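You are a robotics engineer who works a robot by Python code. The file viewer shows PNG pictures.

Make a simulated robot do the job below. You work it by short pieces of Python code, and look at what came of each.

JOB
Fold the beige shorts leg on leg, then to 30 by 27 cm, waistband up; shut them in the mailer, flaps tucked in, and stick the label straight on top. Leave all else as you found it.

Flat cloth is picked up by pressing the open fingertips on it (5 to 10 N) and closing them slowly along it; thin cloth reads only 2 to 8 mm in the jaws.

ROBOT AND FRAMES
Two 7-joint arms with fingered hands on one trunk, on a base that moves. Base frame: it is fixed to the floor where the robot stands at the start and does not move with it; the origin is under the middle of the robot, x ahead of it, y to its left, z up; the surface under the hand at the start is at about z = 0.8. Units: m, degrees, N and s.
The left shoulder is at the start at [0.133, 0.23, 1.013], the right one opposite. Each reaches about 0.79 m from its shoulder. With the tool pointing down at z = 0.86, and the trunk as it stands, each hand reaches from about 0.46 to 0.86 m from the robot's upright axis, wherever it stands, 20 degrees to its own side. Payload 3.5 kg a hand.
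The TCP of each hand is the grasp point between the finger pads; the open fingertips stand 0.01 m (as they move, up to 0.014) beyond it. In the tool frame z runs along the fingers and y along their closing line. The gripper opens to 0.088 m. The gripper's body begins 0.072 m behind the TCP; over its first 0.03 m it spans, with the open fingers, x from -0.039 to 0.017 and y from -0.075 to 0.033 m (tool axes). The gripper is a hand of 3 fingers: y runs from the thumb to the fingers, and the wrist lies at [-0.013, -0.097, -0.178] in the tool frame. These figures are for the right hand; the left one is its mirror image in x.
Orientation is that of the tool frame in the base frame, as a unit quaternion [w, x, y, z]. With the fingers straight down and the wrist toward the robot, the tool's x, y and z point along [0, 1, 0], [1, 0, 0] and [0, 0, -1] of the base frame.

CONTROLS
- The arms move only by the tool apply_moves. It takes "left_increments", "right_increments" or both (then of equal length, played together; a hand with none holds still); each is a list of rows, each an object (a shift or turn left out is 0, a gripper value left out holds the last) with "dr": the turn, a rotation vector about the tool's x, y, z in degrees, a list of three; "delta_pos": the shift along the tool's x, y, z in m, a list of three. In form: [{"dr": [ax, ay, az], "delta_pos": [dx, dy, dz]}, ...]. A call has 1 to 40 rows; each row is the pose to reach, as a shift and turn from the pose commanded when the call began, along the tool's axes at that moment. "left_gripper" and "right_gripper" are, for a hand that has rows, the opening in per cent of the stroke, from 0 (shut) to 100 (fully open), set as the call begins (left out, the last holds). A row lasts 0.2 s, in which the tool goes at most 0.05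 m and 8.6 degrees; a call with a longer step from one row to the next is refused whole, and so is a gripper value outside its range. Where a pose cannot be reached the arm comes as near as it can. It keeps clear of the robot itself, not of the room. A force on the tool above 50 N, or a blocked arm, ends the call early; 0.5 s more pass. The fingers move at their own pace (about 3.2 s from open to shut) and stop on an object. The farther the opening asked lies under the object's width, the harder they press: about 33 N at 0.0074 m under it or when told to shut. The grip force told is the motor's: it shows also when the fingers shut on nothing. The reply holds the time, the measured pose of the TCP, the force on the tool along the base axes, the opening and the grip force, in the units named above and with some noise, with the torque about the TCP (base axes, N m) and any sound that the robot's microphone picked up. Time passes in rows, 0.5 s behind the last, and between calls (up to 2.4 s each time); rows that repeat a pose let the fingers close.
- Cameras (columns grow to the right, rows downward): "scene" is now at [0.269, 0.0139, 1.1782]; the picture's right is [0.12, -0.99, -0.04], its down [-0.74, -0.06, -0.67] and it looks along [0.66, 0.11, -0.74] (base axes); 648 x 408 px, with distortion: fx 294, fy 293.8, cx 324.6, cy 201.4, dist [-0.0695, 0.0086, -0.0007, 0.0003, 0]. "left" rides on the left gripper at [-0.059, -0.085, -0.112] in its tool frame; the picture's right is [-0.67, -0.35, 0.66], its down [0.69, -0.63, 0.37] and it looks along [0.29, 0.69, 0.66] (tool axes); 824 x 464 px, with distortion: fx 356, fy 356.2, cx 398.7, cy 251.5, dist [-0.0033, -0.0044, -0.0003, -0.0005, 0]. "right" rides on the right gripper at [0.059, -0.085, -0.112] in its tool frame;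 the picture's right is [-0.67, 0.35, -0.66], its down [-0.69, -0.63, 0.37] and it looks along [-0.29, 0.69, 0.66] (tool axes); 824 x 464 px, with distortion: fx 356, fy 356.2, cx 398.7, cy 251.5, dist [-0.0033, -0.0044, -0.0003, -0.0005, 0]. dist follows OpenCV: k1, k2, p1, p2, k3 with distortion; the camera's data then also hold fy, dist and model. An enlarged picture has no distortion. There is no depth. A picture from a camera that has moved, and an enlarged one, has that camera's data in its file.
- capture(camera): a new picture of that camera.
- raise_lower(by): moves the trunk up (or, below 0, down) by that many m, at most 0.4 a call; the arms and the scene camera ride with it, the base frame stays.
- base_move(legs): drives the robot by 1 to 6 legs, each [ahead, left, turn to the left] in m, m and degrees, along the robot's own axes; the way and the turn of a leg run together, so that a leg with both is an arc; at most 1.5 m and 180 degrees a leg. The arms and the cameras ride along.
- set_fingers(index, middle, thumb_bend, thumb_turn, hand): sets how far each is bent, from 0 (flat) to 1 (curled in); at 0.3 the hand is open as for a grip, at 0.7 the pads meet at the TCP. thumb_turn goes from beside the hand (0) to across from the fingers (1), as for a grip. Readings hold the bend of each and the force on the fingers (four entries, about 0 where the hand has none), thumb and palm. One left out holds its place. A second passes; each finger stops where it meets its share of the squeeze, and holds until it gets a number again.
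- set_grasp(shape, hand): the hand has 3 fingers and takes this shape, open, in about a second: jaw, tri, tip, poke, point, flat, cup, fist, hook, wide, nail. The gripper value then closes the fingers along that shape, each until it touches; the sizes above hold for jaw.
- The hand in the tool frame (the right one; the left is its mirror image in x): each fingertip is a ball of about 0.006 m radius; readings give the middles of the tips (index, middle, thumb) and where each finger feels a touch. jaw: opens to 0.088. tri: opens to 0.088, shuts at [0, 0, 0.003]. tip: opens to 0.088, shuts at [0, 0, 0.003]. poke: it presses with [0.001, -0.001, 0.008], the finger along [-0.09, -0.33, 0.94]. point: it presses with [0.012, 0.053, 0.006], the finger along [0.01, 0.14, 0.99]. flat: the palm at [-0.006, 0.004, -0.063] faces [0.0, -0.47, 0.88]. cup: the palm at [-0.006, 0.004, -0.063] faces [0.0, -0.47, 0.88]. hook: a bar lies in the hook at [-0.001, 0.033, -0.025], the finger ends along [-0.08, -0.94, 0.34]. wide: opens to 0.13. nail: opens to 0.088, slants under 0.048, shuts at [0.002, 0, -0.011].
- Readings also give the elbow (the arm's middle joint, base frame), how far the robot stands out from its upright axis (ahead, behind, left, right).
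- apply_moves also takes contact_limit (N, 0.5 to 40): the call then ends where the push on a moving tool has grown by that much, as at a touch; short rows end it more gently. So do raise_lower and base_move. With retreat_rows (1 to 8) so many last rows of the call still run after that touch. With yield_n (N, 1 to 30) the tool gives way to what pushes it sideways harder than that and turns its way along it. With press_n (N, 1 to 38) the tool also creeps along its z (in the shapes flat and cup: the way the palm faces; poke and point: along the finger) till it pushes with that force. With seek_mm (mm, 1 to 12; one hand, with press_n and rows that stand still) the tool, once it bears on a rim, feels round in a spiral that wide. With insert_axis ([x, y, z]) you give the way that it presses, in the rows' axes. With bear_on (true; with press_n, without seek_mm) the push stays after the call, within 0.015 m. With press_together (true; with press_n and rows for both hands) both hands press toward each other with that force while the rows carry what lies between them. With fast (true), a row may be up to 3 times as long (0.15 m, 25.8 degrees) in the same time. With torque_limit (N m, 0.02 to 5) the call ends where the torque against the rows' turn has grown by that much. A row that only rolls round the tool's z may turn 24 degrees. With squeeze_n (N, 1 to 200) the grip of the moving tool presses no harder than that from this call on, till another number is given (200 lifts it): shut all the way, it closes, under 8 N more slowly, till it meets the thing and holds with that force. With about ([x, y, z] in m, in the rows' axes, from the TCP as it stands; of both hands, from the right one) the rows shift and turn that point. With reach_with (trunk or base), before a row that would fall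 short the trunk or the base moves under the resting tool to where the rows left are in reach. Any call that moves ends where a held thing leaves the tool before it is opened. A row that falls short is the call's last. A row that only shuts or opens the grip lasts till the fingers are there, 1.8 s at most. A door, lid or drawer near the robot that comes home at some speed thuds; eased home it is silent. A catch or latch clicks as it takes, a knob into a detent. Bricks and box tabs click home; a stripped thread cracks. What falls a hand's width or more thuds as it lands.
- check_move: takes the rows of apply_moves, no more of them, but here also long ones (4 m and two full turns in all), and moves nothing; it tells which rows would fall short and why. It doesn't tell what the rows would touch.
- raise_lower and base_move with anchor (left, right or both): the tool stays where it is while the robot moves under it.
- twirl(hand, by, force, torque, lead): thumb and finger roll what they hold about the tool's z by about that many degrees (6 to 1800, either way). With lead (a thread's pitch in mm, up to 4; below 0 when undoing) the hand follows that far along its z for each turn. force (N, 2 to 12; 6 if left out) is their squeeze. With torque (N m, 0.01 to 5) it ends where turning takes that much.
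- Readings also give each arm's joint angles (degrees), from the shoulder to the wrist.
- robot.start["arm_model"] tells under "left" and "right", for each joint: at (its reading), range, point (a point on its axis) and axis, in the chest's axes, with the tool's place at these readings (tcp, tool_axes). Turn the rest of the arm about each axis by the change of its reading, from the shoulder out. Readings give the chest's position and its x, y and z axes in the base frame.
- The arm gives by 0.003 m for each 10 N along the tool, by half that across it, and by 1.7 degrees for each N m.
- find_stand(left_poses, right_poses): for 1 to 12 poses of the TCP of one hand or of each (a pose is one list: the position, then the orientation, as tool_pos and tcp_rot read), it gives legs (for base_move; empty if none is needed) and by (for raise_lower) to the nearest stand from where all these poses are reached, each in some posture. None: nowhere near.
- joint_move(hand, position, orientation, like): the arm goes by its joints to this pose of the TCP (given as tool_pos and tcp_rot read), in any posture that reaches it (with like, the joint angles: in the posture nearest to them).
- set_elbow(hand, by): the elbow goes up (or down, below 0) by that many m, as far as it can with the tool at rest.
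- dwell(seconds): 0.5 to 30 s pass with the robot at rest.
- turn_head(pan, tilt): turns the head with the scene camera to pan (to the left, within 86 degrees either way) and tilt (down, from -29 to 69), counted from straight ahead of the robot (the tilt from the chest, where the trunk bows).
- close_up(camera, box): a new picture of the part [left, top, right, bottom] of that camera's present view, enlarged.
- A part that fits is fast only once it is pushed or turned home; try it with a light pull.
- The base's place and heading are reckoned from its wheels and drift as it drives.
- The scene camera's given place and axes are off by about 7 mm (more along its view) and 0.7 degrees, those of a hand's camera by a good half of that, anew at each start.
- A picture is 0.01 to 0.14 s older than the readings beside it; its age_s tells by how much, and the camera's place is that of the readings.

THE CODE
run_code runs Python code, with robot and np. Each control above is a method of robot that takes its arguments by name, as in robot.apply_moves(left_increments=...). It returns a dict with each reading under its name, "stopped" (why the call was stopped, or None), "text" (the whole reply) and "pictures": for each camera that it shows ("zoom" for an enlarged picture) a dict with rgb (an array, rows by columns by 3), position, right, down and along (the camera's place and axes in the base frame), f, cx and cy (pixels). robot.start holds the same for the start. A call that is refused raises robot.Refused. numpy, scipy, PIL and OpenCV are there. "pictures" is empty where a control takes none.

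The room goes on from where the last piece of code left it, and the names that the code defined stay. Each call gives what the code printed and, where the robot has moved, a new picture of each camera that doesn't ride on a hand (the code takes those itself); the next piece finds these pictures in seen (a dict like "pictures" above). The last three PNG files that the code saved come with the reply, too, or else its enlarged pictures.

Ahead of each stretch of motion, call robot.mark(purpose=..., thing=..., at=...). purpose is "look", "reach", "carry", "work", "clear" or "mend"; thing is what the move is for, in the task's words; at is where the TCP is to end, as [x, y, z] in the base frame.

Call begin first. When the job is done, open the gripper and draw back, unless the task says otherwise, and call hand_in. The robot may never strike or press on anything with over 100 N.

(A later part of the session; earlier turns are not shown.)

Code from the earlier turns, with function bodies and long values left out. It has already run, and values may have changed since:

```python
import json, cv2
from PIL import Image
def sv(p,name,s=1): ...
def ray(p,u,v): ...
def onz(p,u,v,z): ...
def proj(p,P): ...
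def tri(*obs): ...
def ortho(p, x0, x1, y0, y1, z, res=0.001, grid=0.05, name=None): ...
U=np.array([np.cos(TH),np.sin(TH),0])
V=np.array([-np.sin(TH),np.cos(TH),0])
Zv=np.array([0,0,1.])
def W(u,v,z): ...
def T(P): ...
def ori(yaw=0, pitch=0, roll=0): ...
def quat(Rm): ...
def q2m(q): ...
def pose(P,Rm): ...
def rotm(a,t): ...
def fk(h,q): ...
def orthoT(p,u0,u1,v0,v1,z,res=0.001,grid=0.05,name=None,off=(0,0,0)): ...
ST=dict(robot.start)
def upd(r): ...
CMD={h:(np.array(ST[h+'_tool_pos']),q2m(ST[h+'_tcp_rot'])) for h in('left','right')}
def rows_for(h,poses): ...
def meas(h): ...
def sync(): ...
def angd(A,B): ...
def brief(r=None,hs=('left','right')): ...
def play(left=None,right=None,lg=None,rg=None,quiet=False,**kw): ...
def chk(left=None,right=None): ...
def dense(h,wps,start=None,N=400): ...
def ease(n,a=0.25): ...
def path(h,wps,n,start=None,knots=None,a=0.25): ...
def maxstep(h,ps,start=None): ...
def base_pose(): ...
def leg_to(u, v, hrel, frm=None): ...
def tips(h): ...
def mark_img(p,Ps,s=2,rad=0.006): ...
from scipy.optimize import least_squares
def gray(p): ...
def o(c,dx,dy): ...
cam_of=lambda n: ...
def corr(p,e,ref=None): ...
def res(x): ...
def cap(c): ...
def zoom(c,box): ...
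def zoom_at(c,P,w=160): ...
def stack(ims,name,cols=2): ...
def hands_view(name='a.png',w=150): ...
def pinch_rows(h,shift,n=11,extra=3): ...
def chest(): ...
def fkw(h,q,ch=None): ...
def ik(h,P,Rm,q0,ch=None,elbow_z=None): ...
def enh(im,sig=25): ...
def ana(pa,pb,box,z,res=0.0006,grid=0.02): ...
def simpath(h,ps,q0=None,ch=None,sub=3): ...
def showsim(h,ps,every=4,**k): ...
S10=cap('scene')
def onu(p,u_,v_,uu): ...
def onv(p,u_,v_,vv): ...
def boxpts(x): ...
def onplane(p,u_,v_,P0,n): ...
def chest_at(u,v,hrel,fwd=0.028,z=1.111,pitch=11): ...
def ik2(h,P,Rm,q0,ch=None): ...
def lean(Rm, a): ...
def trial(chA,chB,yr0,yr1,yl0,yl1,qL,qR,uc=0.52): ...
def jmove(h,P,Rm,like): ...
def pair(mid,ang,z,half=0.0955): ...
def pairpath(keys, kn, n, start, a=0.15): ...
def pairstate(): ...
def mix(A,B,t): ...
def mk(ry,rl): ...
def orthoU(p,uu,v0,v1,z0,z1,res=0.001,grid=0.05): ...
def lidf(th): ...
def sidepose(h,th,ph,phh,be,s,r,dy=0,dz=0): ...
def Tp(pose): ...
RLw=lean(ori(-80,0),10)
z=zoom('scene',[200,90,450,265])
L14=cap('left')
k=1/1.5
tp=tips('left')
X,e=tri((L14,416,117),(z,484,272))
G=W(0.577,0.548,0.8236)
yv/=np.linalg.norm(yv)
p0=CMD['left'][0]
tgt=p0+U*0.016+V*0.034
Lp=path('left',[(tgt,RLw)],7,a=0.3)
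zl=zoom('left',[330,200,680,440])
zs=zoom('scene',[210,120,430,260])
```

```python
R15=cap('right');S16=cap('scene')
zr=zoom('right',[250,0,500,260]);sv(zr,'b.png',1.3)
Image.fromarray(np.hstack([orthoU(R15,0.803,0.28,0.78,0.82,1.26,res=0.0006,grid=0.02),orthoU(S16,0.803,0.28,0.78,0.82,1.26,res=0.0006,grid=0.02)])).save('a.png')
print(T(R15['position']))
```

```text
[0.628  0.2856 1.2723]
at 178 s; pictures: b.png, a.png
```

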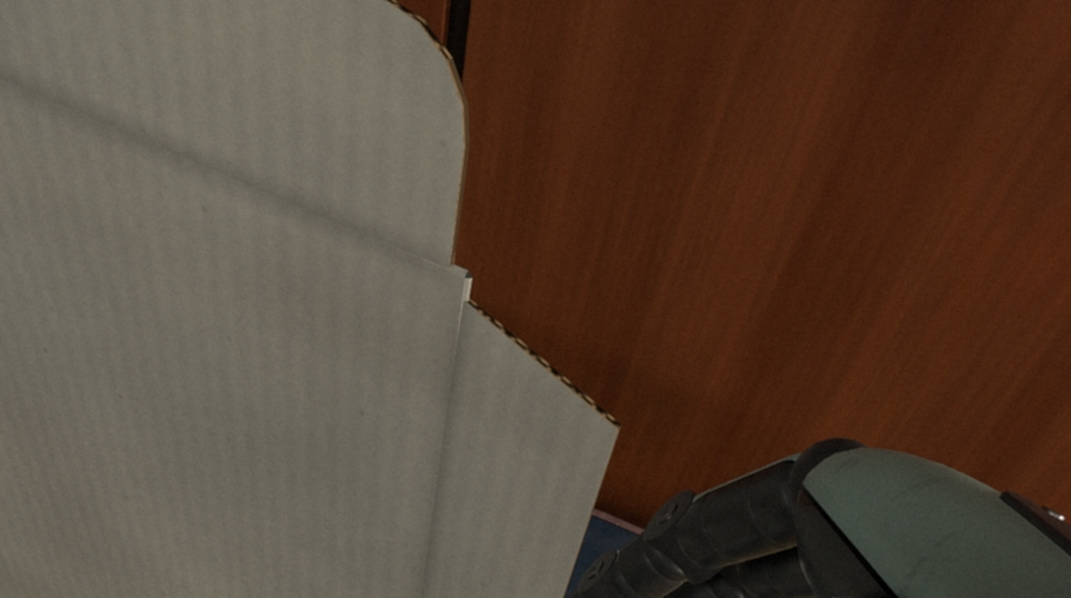

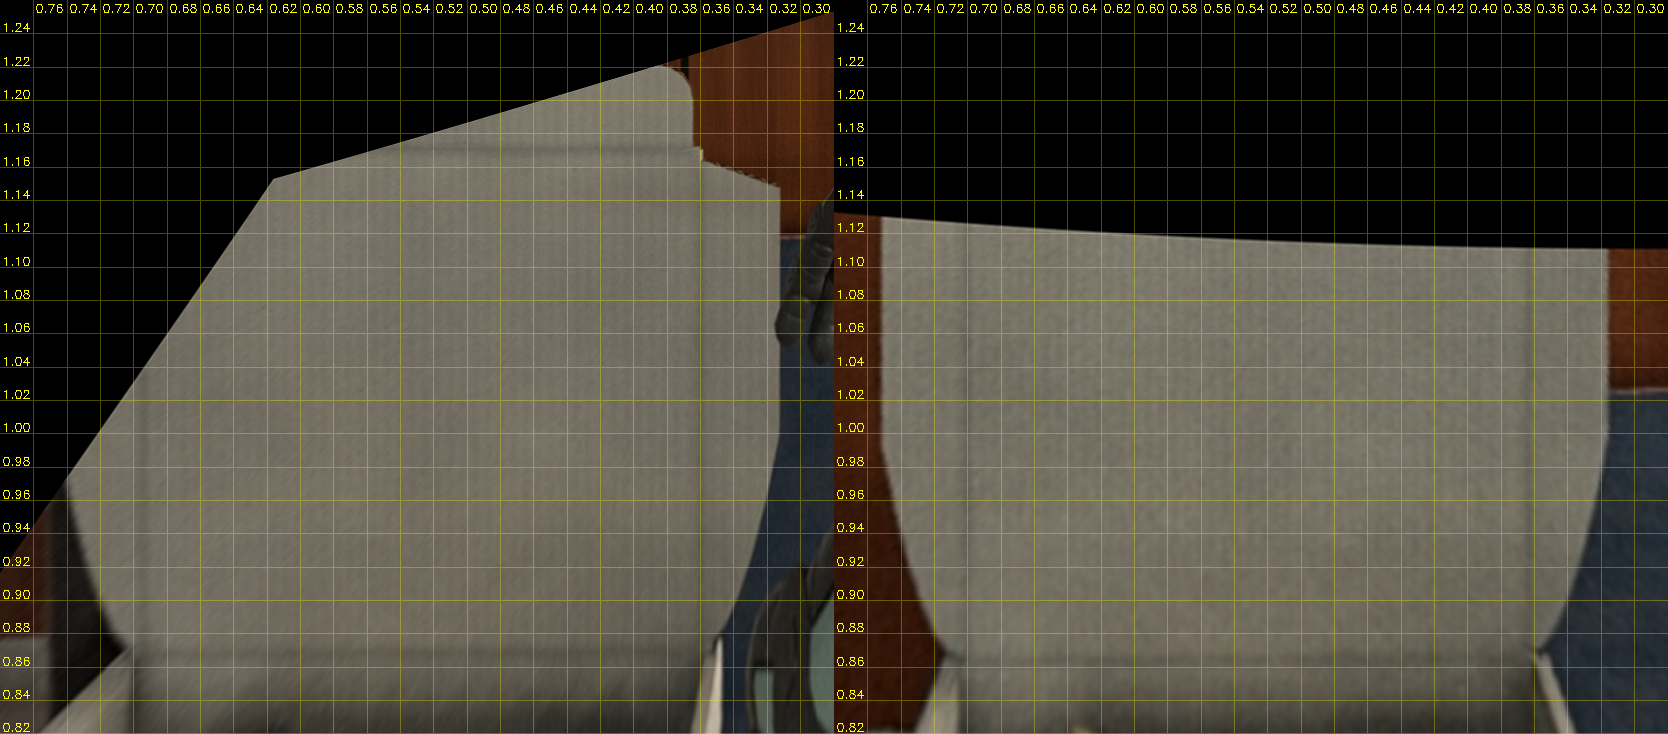

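```python
HU=0.8085;VC={'left':0.7035,'right':0.361}
BE=30;SS=0.255;RR=0.031
def sp_(h,ph,phh,**k):
    P,R_=sidepose(h,90,ph,phh,BE,SS,RR,**k)
    return P+(U*(-0.0012) if h=='left' else U*0.0012),R_
p0=CMD['left'][0]
Lp=[(p0-yv*d+Zv*z_,RLw) for d,z_ in ((0.002,0.002),(0.006,0.004),(0.010,0.007),(0.014,0.012))]
PL=sp_('left',0,0);PR=sp_('right',0,0)
Lp+=path('left',[(W(0.598,0.595,0.885),RLw),(W(0.635,0.69,1.01),mix(RLw,PL[1],0.5)),(W(0.715,0.772,1.14),mix(RLw,PL[1],0.93)),(sp_('left',0,0,dz=-0.062)[0]-U*0.012+V*0.004,PL[1]),PL],30,start=Lp[-1],knots=[0,0.14,0.42,0.68,0.85,1],a=0.15)
Rp=[CMD['right']]*22+path('right',[(sp_('right',0,0,dz=-0.062)[0]-U*0.012-V*0.004,PR[1]),PR],12,knots=[0,0.55,1],a=0.3)
print(maxstep('left',Lp),maxstep('right',Rp));t=chk(Lp,Rp)
showsim('left',Lp,4);showsim('right',Rp[22:],4);
for x in Lp[20:]: print(T(x[0]).round(3))
```

```text
(np.float64(0.0291), np.float64(5.87)) (np.float64(0.0208), np.float64(0.0))
every row is in reach
l 3 [ 26.  31. -24. 114.  76. -89.  -5.] elbow [0.376 0.874 0.917] wrist [0.559 0.673 1.01 ] err 0.000
l 7 [ 28.  34. -23. 117.  82. -93.  -1.] elbow [0.388 0.886 0.931] wrist [0.561 0.683 1.04 ] err 0.000
l 11 [ 30.  41. -15. 122.  90. -95.  16.] elbow [0.396 0.918 0.958] wrist [0.563 0.727 1.094] err 0.000
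l 15 [ 30.  51.  -4. 122.  98. -95.  37.] elbow [0.396 0.959 0.999] wrist [0.569 0.79  1.154] err 0.000
l 19 [ 35.  63.   3. 114. 108. -96.  55.] elbow [0.404 0.99  1.059] wrist [0.588 0.847 1.228] err 0.000
l 23 [ 48.  69.  -2. 100. 111. -99.  71.] elbow [0.429 0.989 1.115] wrist [0.625 0.875 1.29 ] err 0.000
l 27 [  65.   61.  -11.   79.  106. -102.   68.] elbow [0.481 0.941 1.14 ] wrist [0.697 0.87  1.316] err 0.000
l 31 [ 63.  57. -12.  80.  99. -97.  68.] elbow [0.487 0.928 1.117] wrist [0.71  0.843 1.278] err 0.000
l 33 [ 61.  56. -13.  81.  97. -95.  68.] elbow [0.487 0.926 1.107] wrist [0.71  0.834 1.263] err 0.000
r 3 [ 93.  56. -57.  69. 118. -73.  56.] elbow [0.414 0.101 1.222] wrist [0.671 0.193 1.312] err 0.000
r 7 [ 96.  47. -57.  54. 118. -74.  49.] elbow [0.441 0.139 1.221] wrist [0.708 0.203 1.306] err 0.000
r 11 [ 92.  45. -59.  58. 113. -68.  51.] elbow [0.446 0.144 1.2  ] wrist [0.713 0.23  1.263] err 0.000
[0.677 0.751 1.097]
[0.69  0.763 1.116]
[0.704 0.77  1.131]
[0.718 0.772 1.142]
[0.737 0.772 1.151]
[0.759 0.771 1.159]
[0.779 0.771 1.165]
[0.793 0.77  1.168]
[0.799 0.767 1.167]
[0.803 0.761 1.157]
[0.806 0.751 1.143]
[0.807 0.743 1.13 ]
[0.807 0.738 1.12 ]
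[0.807 0.735 1.115]
at 178 s; pictures: scene
```

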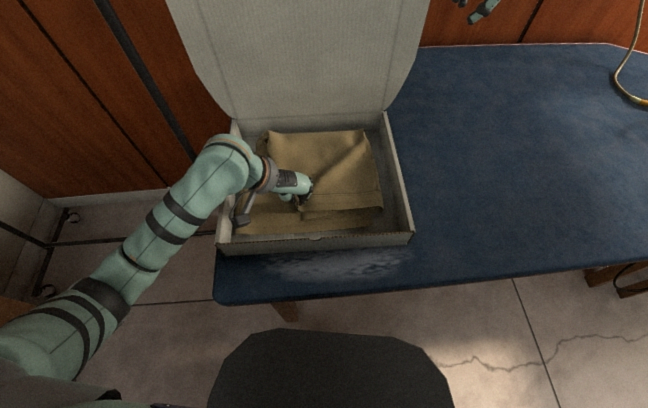

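```python
zz=zoom('scene',[0,0,300,330]);sv(zz,'a.png',1.6)
for px in [(72,215),(47,290),(50,248),(215,232)]: print(px,T(onz(S16,*px,0.05)).round(2))
for px in [(103,0),(160,105),(215,200)]:
    print(px,[T(onu(S16,*px,uu)).round(2) for uu in (0.9,1.1,1.3)])
sv(S10,'b.png',1.5)
```

```text
(72, 215) [1.05 1.84 0.05]
(47, 290) [0.65 1.82 0.05]
(50, 248) [0.86 1.89 0.05]
(215, 232) [0.91 1.04 0.05]
(103, 0) [array([0.9 , 0.91, 1.1 ]), array([1.1 , 1.04, 1.02]), array([1.3 , 1.17, 0.94])]
(160, 105) [array([0.9 , 0.92, 0.84]), array([1.1 , 1.05, 0.68]), array([1.3 , 1.18, 0.51])]
(215, 200) [array([0.9 , 0.93, 0.36]), array([1.1 , 1.07, 0.04]), array([ 1.3 ,  1.2 , -0.28])]
at 178 s; pictures: a.png, b.png
```

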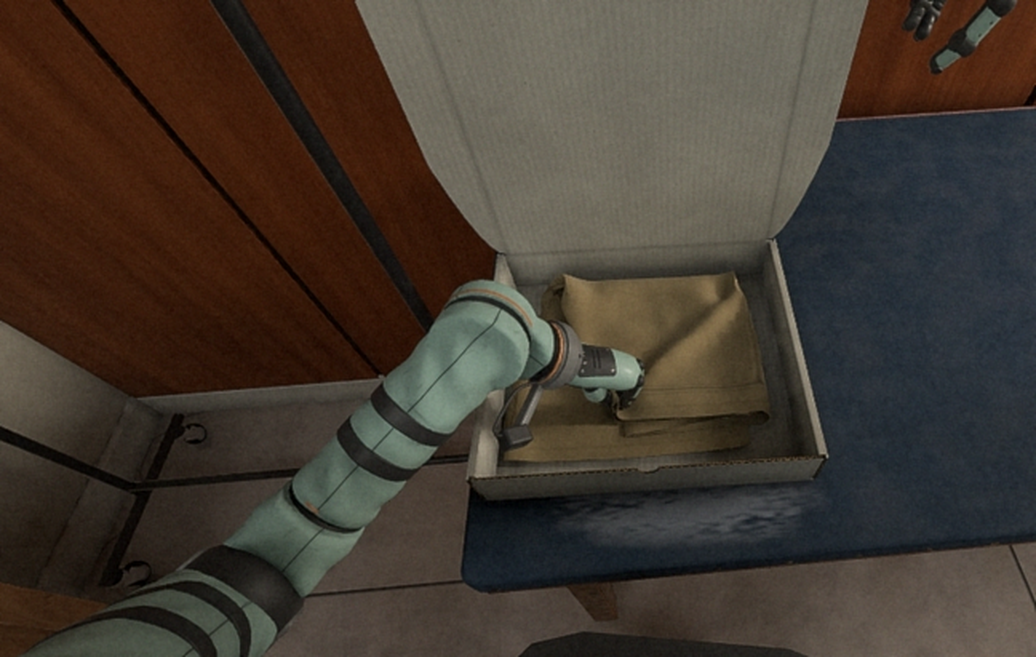

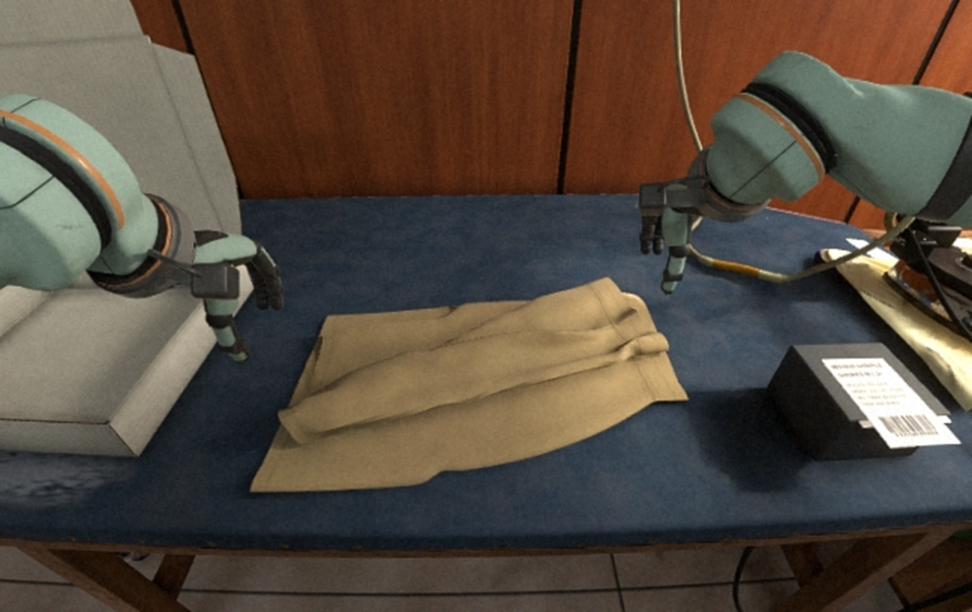

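```python
robot.mark(purpose='reach',thing="mailer's side flaps",at=[float(x) for x in PL[0]])
r=play(Lp,Rp,lg=48,rg=48)
zs=zoom('scene',[200,100,440,260]);sv(zs,'b.png',1.5)
orthoT(zs,0.48,0.84,0.32,0.74,0.815,res=0.0005,grid=0.02,name='o.png');
L15=cap('left');R15=cap('right');stack([L15,R15],'a.png',1)
```

```text
left T [0.8081 0.7351 1.1149] F [-1.6  2.1  1. ] open 0.0429 grip 0.0 ff [0.0, 0.0, 0.0, 0.0, 0.0, 0.0] q [61.3, 56.5, -12.9, 82.4, 97.8, -95.5, 69.0]
right T [0.8111 0.331  1.115 ] F [0.2 1.8 0.5] open 0.0435 grip 0.0 ff [0.0, 0.0, 0.1, 0.1, 0.0, 0.1] q [92.4, 46.7, -60.3, 60.2, 112.9, -66.7, 51.9]
t 185.6 base [0.0055, 0.5549, 6.9] chest [0.0158, 0.5538, 1.1626] [-0.239, 0.216]
at 186 s; pictures: scene, b.png, o.png, a.png
```

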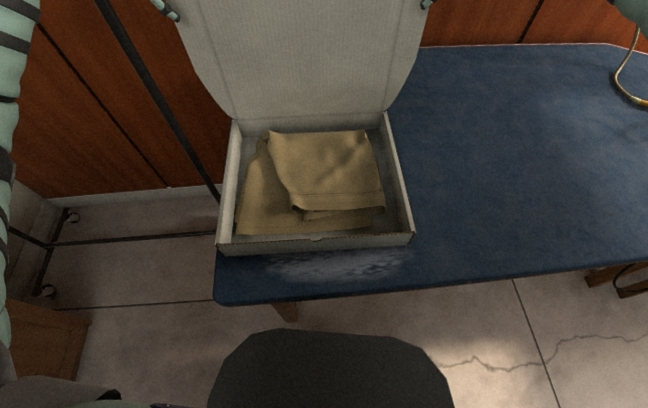

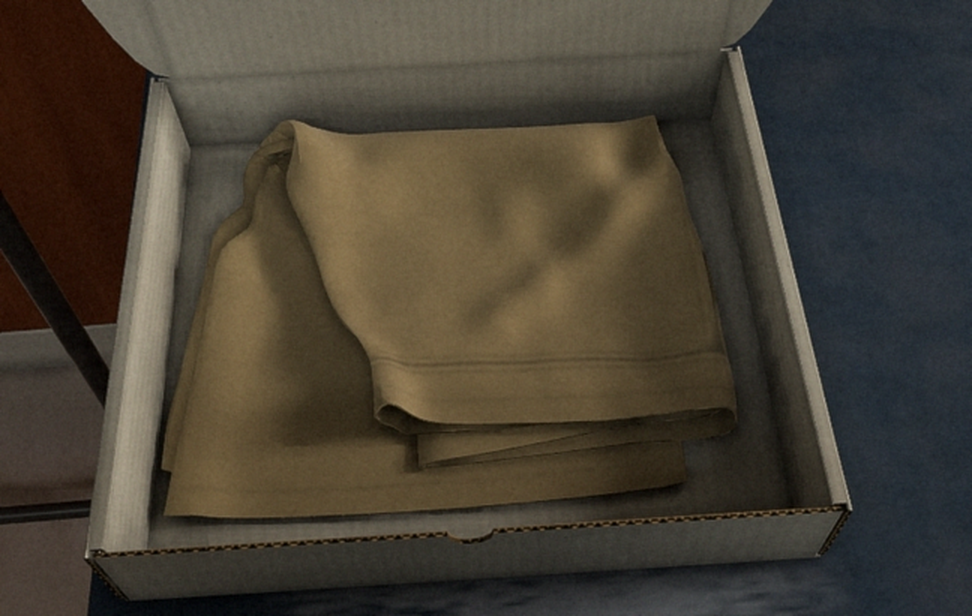

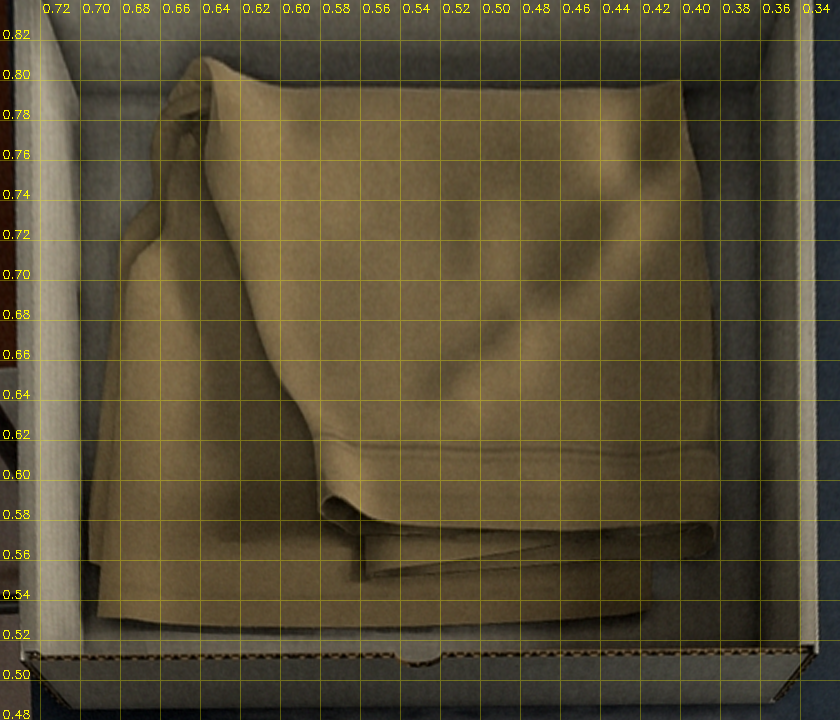

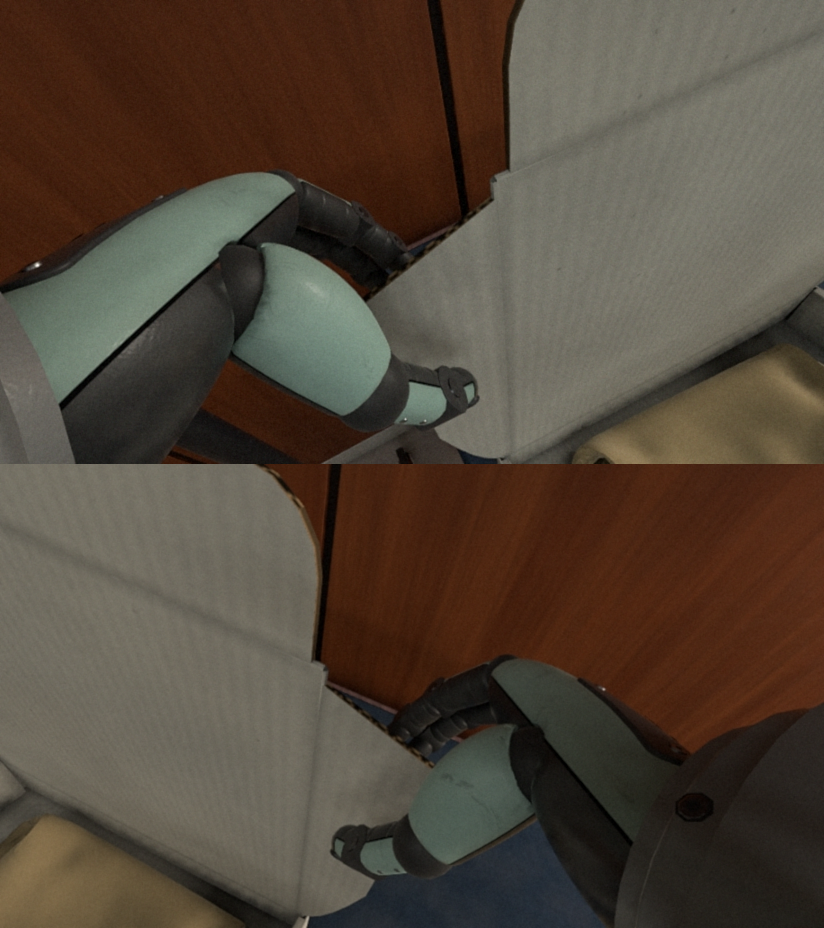

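```python
zr2=zoom('right',[260,140,420,280]);zl2=zoom('left',[420,120,580,260])
stack([zl2,zr2],'a.png',2)
X,e=tri((zr,468/1.3,270/1.3),(R15,325,665-464));print(T(X),e)
X,e=tri((zr,469/1.3,300/1.3),(R15,326,684-464));print(T(X),e)
for uu in (0.805,0.807,0.809): print(T(onu(L15,494,176,uu)).round(4),T(onu(L15,492,196,uu)).round(4),T(onu(R15,325,201,uu)).round(4))
```

```text
[0.8078 0.3619 1.1695] [0.0001, 0.0001]
[0.8075 0.3605 1.162 ] [0.0002, 0.0002]
[0.805  0.7013 1.172 ] [0.805  0.7024 1.165 ] [0.805  0.3608 1.1722]
[0.807  0.7002 1.1703] [0.807  0.7013 1.1631] [0.807  0.3617 1.1703]
[0.809  0.6991 1.1685] [0.809  0.7002 1.1612] [0.809  0.3626 1.1684]
at 186 s; pictures: a.png
```

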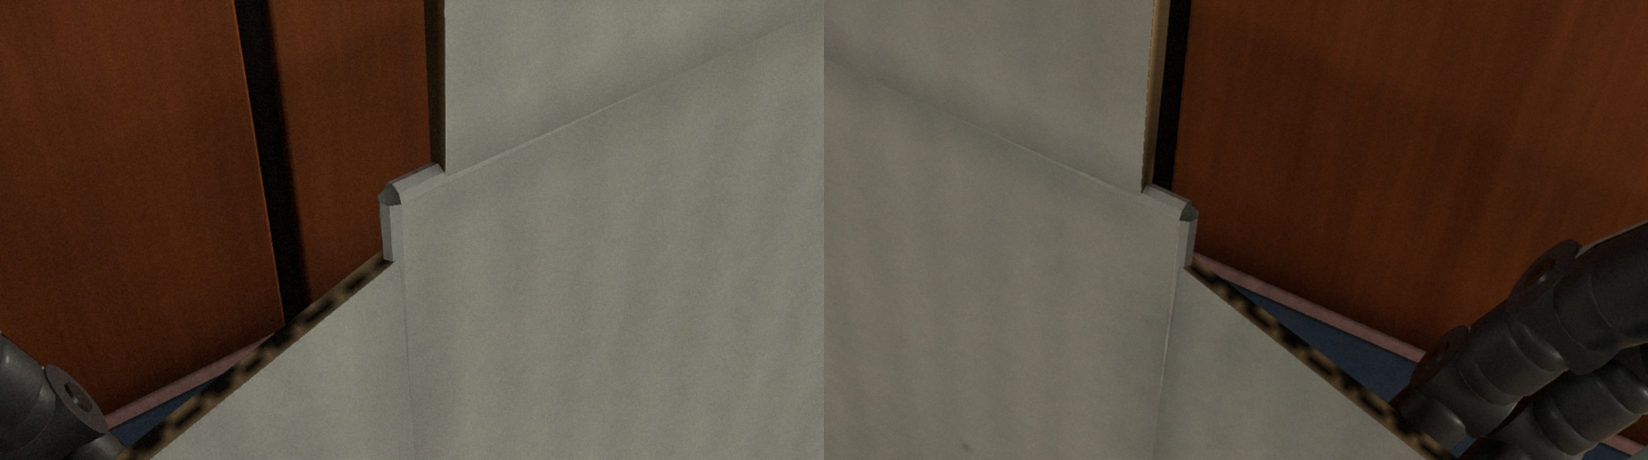

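```python
VC={'left':0.7005,'right':0.362};HUh={'left':0.808,'right':0.8098};RRh={'left':0.034,'right':0.031}
def sp_(h,ph,phh,r=None,**k):
    P,R_=sidepose(h,90,ph,phh,BE,SS,RRh[h] if r is None else r,**k)
    return P+U*(HUh[h]-HU),R_
e=np.clip(ease(11,0.25),0,1)
PH=56*e; PHH=np.minimum(PH+5*np.sin(np.pi*np.minimum(1,e*1.0))**0.5*(e<0.999),58)
print(PH.round(1),PHH.round(1))
Lp=[CMD['left']]+[sp_('left',a,b) for a,b in zip(PH,PHH)]
Rp=[CMD['right']]+[sp_('right',a,b) for a,b in zip(PH,PHH)]
print(maxstep('left',Lp),maxstep('right',Rp));t=chk(Lp,Rp)
showsim('left',Lp,3);showsim('right',Rp,3);
```

```text
[ 1.7  5.7 11.9 18.3 24.8 31.2 37.7 44.2 50.3 54.3 56. ] [ 3.2  8.6 15.8 23.  29.7 36.2 42.3 48.1 53.1 55.9 56. ]
(np.float64(0.0038), np.float64(7.25)) (np.float64(0.0035), np.float64(7.25))
every row is in reach
l 2 [ 60.  58. -15.  87.  91. -95.  81.] elbow [0.482 0.935 1.107] wrist [0.694 0.819 1.263] err 0.000
l 5 [  61.   60.  -22.   99.   82. -104.  115.] elbow [0.48  0.94  1.117] wrist [0.66  0.77  1.263] err 0.000
l 8 [  67.   59.  -30.  102.   83. -123.  146.] elbow [0.494 0.925 1.131] wrist [0.645 0.719 1.263] err 0.000
l 11 [  71.   58.  -35.  103.   88. -132.  161.] elbow [0.503 0.914 1.141] wrist [0.643 0.695 1.263] err 0.000
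r 2 [ 94.  49. -65.  67. 105. -63.  67.] elbow [0.438 0.131 1.211] wrist [0.696 0.247 1.263] err 0.000
r 5 [ 99.  52. -75.  80.  88. -69. 108.] elbow [0.431 0.128 1.236] wrist [0.663 0.295 1.263] err 0.000
r 8 [105.  49. -81.  84.  86. -84. 139.] elbow [0.439 0.149 1.256] wrist [0.649 0.345 1.263] err 0.000
r 11 [107.  46. -83.  83.  89. -91. 151.] elbow [0.445 0.165 1.264] wrist [0.647 0.369 1.263] err 0.000
at 186 s; pictures: scene
```

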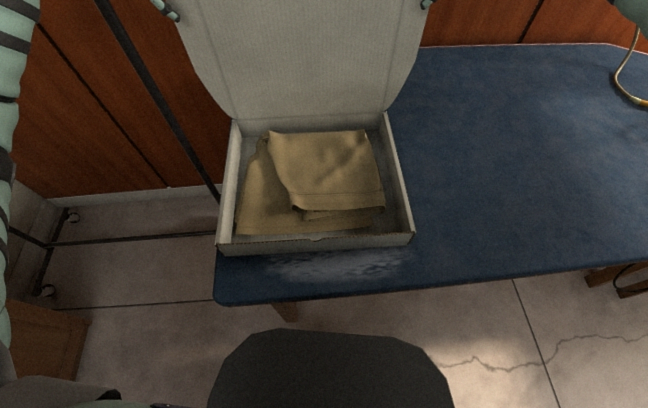

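```python
robot.mark(purpose='work',thing="mailer's side flaps",at=[float(x) for x in Lp[-1][0]])
r=play(Lp,Rp,lg=0,rg=0,squeeze_n=20)
L16=cap('left');R16=cap('right');stack([L16,R16],'a.png',1)
print(ST['left_ft_torque'] if 'left_ft_torque' in ST else [k for k in ST if 'torq' in k])
```

```text
left T [0.7806 0.7239 1.1151] F [-1.9 15.2  1.6] open 0.0 grip 19.5 ff [11.6, 11.3, 0.0, 0.1, 21.7, 0.1] q [71.0, 58.8, -34.9, 103.2, 89.1, -132.9, 161.4]
right T [0.7848 0.3409 1.1157] F [  1.1 -12.    0.2] open 0.0 grip 20.3 ff [9.2, 11.7, 0.0, 0.1, 20.7, 0.0] q [107.9, 47.2, -83.9, 84.5, 88.9, -91.1, 151.0]
t 190.5 base [0.0055, 0.5548, 6.9] chest [0.0154, 0.5534, 1.1622] [-0.239, 0.216]
[]
at 190 s; pictures: scene, a.png
```

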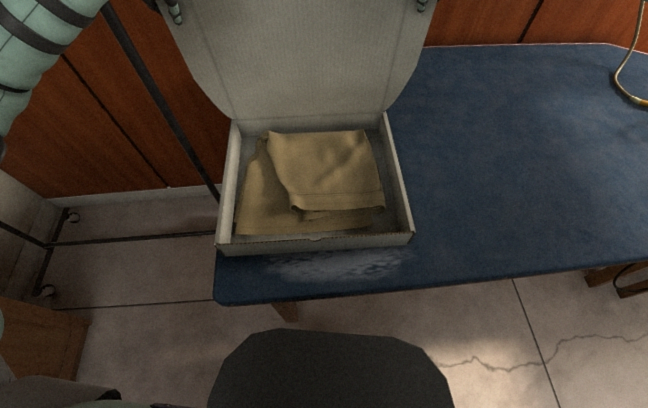

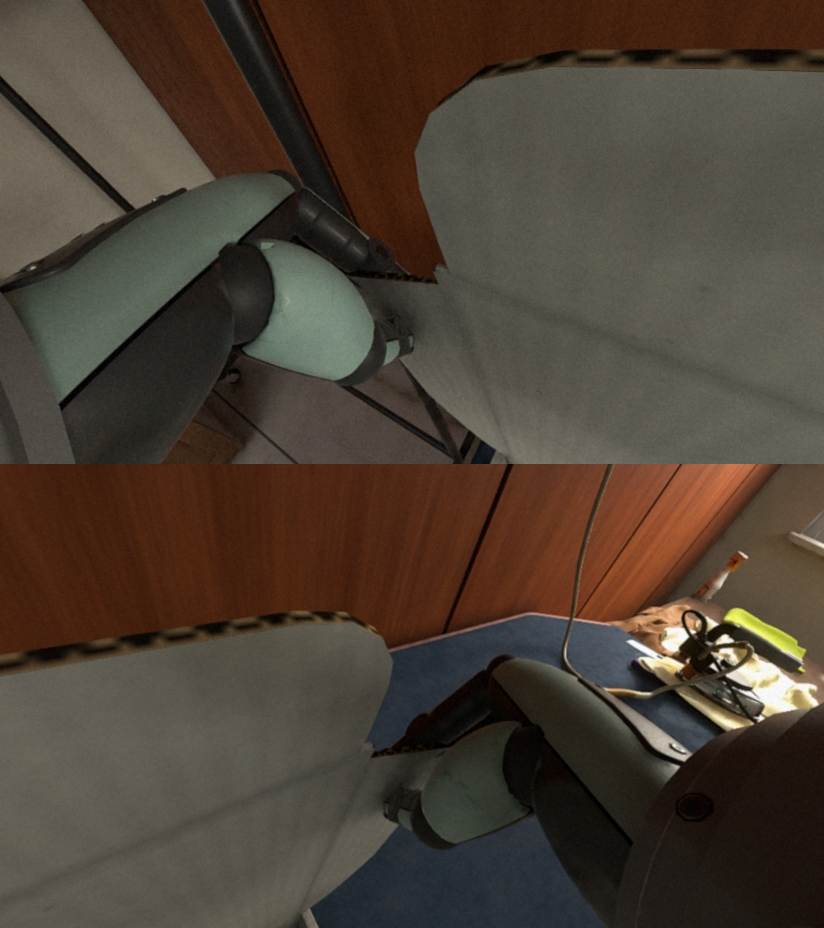

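```python
S17=cap('scene')
def lidpt(th,v,s,n_=0,hu=None):
    e1,n=lidf(th);return W(0.8075 if hu is None else hu,v,0.8605)+s*e1+n_*n
def flap_outline(h,th,ph):
    e1,n=lidf(th);e2=V if h=='left' else -V
    f=np.cos(np.radians(ph))*e2+np.sin(np.radians(ph))*n
    sd=[(0.302,0),(0.284,0.049),(0.135,0.049),(0.10,0.043),(0.05,0.029),(0.02,0.015),(0.005,0.004)]
    return np.array([lidpt(th,VC[h],s)+d*f for s,d in sd])
def front_outline(th,ph):
    e1,n=lidf(th);f=np.cos(np.radians(ph))*e1+np.sin(np.radians(ph))*n
    vd=[(0.366,0),(0.366,0.028),(0.372,0.043),(0.388,0.05),(0.674,0.05),(0.690,0.043),(0.696,0.028),(0.696,0)]
    return np.array([lidpt(th,v,0.309)+d*f for v,d in vd])
def draw(p,th,pl_,pr_,pf,s=1):
    im=np.ascontiguousarray(cv2.resize(p['rgb'],None,fx=s,fy=s,interpolation=cv2.INTER_CUBIC))
    lid=np.array([lidpt(th,VC['left'],0),lidpt(th,VC['left'],0.309),lidpt(th,VC['right'],0.309),lidpt(th,VC['right'],0)])
    for P,c in ((lid,(255,255,0)),(flap_outline('left',th,pl_),(255,0,0)),(flap_outline('right',th,pr_),(255,0,0)),(front_outline(th,pf),(0,255,0))):
        Q=np.vstack([np.linspace(P[i],P[i+1],12) for i in range(len(P)-1)])
        D=Q-p['position'];ok=(D@p['along']>0.01)&(np.linalg.norm(D,axis=1)<2.2*(D@p['along']))
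        for x,y in (proj(p,Q[ok])*s if ok.any() else []):
            if abs(x)<5000 and abs(y)<5000: cv2.circle(im,(int(round(x)),int(round(y))),1,c,-1)
    return im
for p_,h,px in ((L16,'left',(440,268)),(R16,'right',(368,283))):
    s=least_squares(lambda x:proj(p_,lidpt(x[0],x[1],0.309))[0]-np.array(px),[88,VC[h]]);print(h,s.x)
    print('cam',T(p_['position']).round(3))
im=np.vstack([np.hstack([draw(L16,86,20,20,0),draw(R16,86,20,20,0)]),np.pad(draw(S17,86,20,20,0,2)[:500],((0,0),(0,1648-1296),(0,0)))])
Image.fromarray(im).save('a.png')
print([ (k,ST[k]) for k in ST if 'tor' in k or 'touch' in k or 'bend' in k])
```

```text
left [83.7717  0.7025]
cam [0.73  0.663 1.238]
right [84.215   0.3639]
cam [0.731 0.408 1.248]
[('left_bend', [0.72, 0.65, 0.74, 1.0]), ('right_bend', [0.73, 0.66, 0.69, 1.0]), ('right_touch', [[0.0018, -0.0082, -0.0004], [-0.0124, 0.0061, 0.005], [-0.0094, -0.0001, 0.0006]]), ('left_touch', [[-0.0028, 0.0092, -0.0347], [0.0123, 0.0084, 0.0038], [0.0088, 0.0036, -0.0014]])]
at 190 s; pictures: a.png
```

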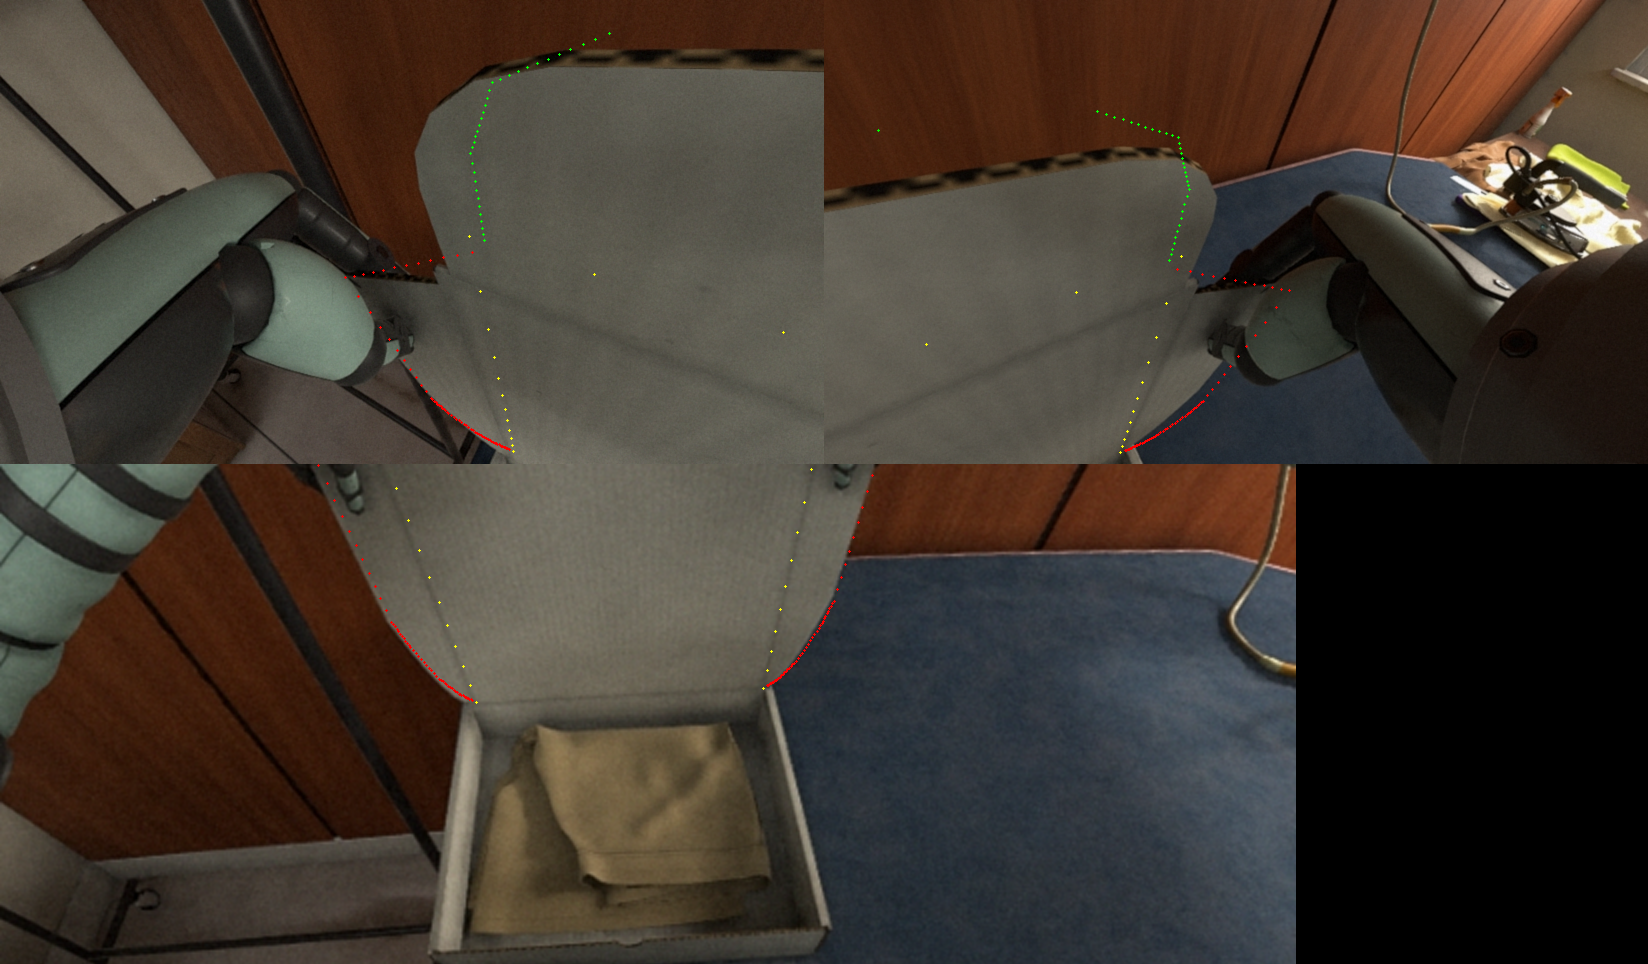

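```python
print(r['text'])
for h in('left','right'): print(h,[T(x).round(4) for x in tips(h)])
for ph in (0,10,20):
    pass
im=np.hstack([draw(S17,84,a,a,0,3)[:450,400:1400] for a in (0,)]+[draw(S17,84,a,a,0,3)[:450,400:1400] for a in (20,)])
Image.fromarray(im).save('a.png')
im=np.vstack([np.hstack([draw(L16,84,a,a,0,2)[450:928,600:1200],draw(R16,84,a,a,0,2)[450:928,500:1100]]) for a in (0,20)])
Image.fromarray(im).save('b.png')
```

```text
t: 190.5
left_tool_pos: [0.5666, 0.9013, 1.1151]
left_tcp_rot: [0.253, 0.159, 0.954, -0.043]
left_ft_force: [-5.8, 14.2, 1.6]
left_moment: [-0.28, 0.27, -0.45]
left_opening: 0.0
left_grasp_force: 19.5
left_shape: jaw
left_bend: [0.72, 0.65, 0.74, 1.0]
left_finger forces: [11.6, 11.3, 0.0, 0.1, 21.7, 0.1]
left_fingertips: [[-0.005, -0.0031, 0.0013], [0.0091, 0.0097, 0.0048], [0.0119, 0.001, -0.003]]
left_touch: [[-0.0028, 0.0092, -0.0347], [0.0123, 0.0084, 0.0038], [0.0088, 0.0036, -0.0014]]
left_joint angles: [71.0, 58.8, -34.9, 103.2, 89.1, -132.9, 161.4]
left_elbow: [0.246, 1.016, 1.144]
right_tool_pos: [0.6698, 0.5324, 1.1157]
right_tcp_rot: [-0.107, 0.878, 0.401, 0.237]
right_ft_force: [4.2, -11.3, 0.2]
right_moment: [0.12, 0.41, -0.05]
right_opening: 0.0
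right_grasp_force: 20.3
right_shape: jaw
right_bend: [0.73, 0.66, 0.69, 1.0]
right_finger forces: [9.2, 11.7, 0.0, 0.1, 20.7, 0.0]
right_fingertips: [[0.005, -0.0045, 0.0013], [-0.0092, 0.0074, 0.0069], [-0.0106, -0.0023, -0.001]]
right_touch: [[0.0018, -0.0082, -0.0004], [-0.0124, 0.0061, 0.005], [-0.0094, -0.0001, 0.0006]]
right_joint angles: [107.9, 47.2, -83.9, 84.5, 88.9, -91.1, 151.0]
right_elbow: [0.384, 0.269, 1.268]
left joints allow a turn about the tool's z of: [340.0, 0.0]
right joints allow a turn about the tool's z of: [60.0, -80.0]
trunk travel left (down, up): [-0.239, 0.216]
robot x, y, heading: [0.0055, 0.5548, 6.9]
stands out: [0.68, 0.26, 0.51, 0.4]
chest position: [0.0154, 0.5534, 1.1622]
chest axes: [[0.9843, 0.1222, -0.1275], [-0.1233, 0.9924, -0.0003], [0.1265, 0.016, 0.9918]]
head pan, tilt: [4.9, 52.0]
left [array([0.783 , 0.7186, 1.1165]), array([0.7814, 0.7351, 1.1064]), array([0.7713, 0.7314, 1.1118])]
right [array([0.7864, 0.3474, 1.1171]), array([0.7852, 0.3322, 1.1051]), array([0.7755, 0.3374, 1.1112])]
at 190 s; pictures: a.png, b.png
```

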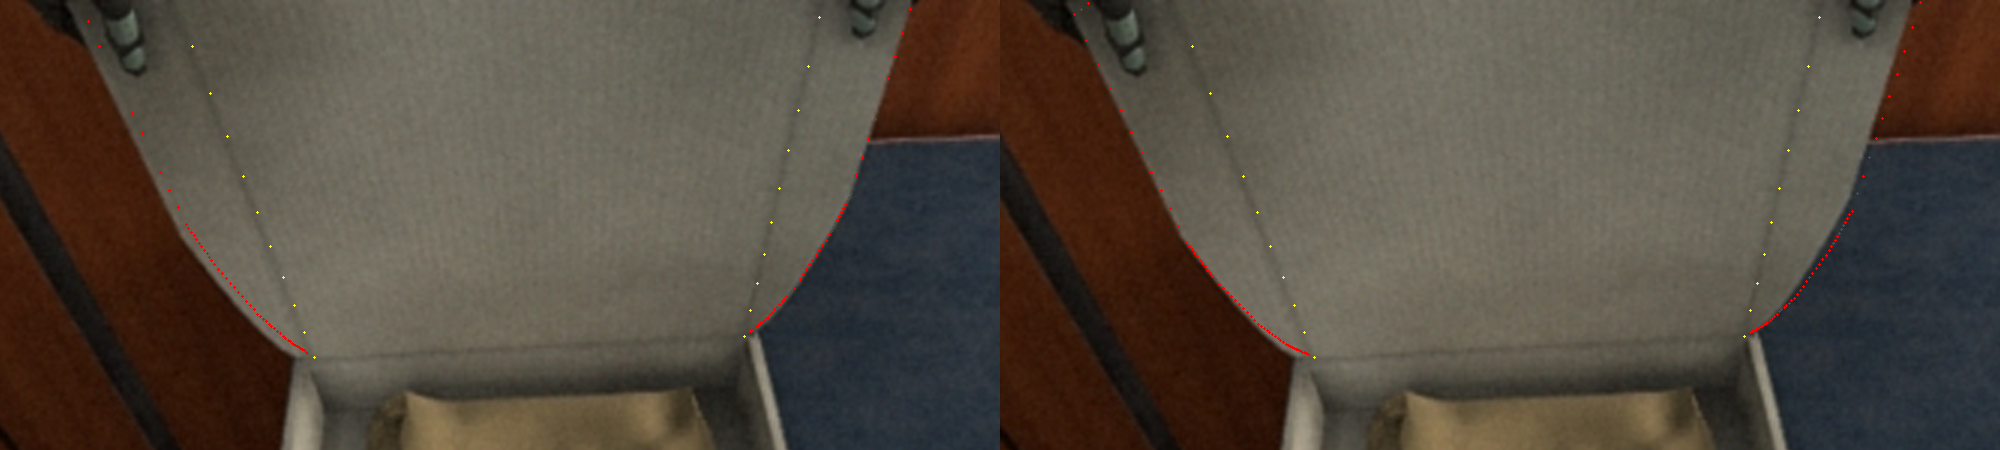

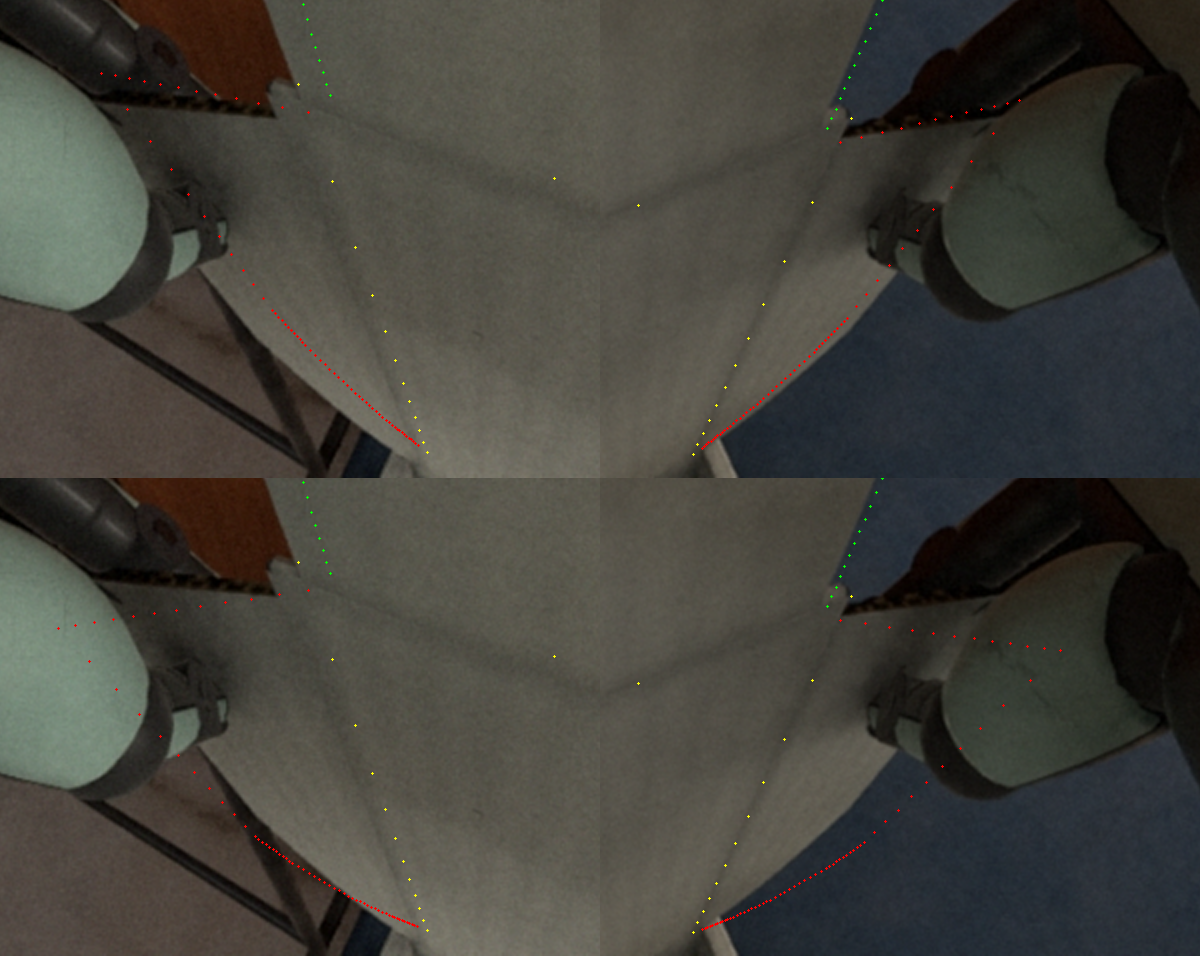

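```python
VC={'left':0.7015,'right':0.3625}
def sp2(h,a,n,psi=56,th=84,s=0.256,be=BE):
    # TCP at a outboard of the crease and n in front of the lid (horizontal), hand turned by psi
    e2=V if h=='left' else -V
    P=lidpt(th,VC[h],s,hu=HUh[h])+a*e2-n*U
    return P,sidepose(h,90,0,psi,be,s,0)[1]
robot.mark(purpose='mend',thing="mailer's side flaps",at=[float(x) for x in sp2('left',0.017,0.0)[0]])
Lp=path('left',[sp2('left',0.017,0.001)],6,a=0.3);Rp=path('right',[sp2('right',0.017,0.001)],6,a=0.3)
r=play(Lp,Rp,lg=36,rg=36,squeeze_n=33)
for h in('left','right'): print(h,[T(x).round(4) for x in tips(h)],ST[h+'_touch'])
L17=cap('left');R17=cap('right');stack([L17,R17],'a.png',1)
```

```text
left T [0.7802 0.7132 1.115 ] F [-1.6  0.9 -0.2] open 0.0322 grip 0.0 ff [0.0, 0.2, 0.1, 0.1, 0.0, 0.0] q [72.2, 57.6, -36.1, 103.2, 89.5, -134.0, 163.1]
right T [0.7818 0.3495 1.114 ] F [2.6 1.8 0.6] open 0.0313 grip 0.1 ff [0.0, 0.6, 0.1, 0.0, 0.0, 0.0] q [108.2, 46.6, -84.0, 85.3, 89.1, -91.8, 152.4]
t 193.8 base [0.0055, 0.5549, 6.9] chest [0.0158, 0.5537, 1.1622] [-0.239, 0.216]
left [array([0.7975, 0.7285, 1.1146]), array([0.7873, 0.7336, 1.1076]), array([0.7686, 0.6937, 1.1123])] [[-0.0028, 0.0092, -0.0347], [0.0123, 0.0084, 0.0038], [0.0088, 0.0036, -0.0014]]
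right [array([0.7992, 0.3343, 1.1137]), array([0.7891, 0.328 , 1.1074]), array([0.7706, 0.3682, 1.1113])] [None, [-0.0131, 0.0197, 0.0004], None]
at 194 s; pictures: scene, a.png
```

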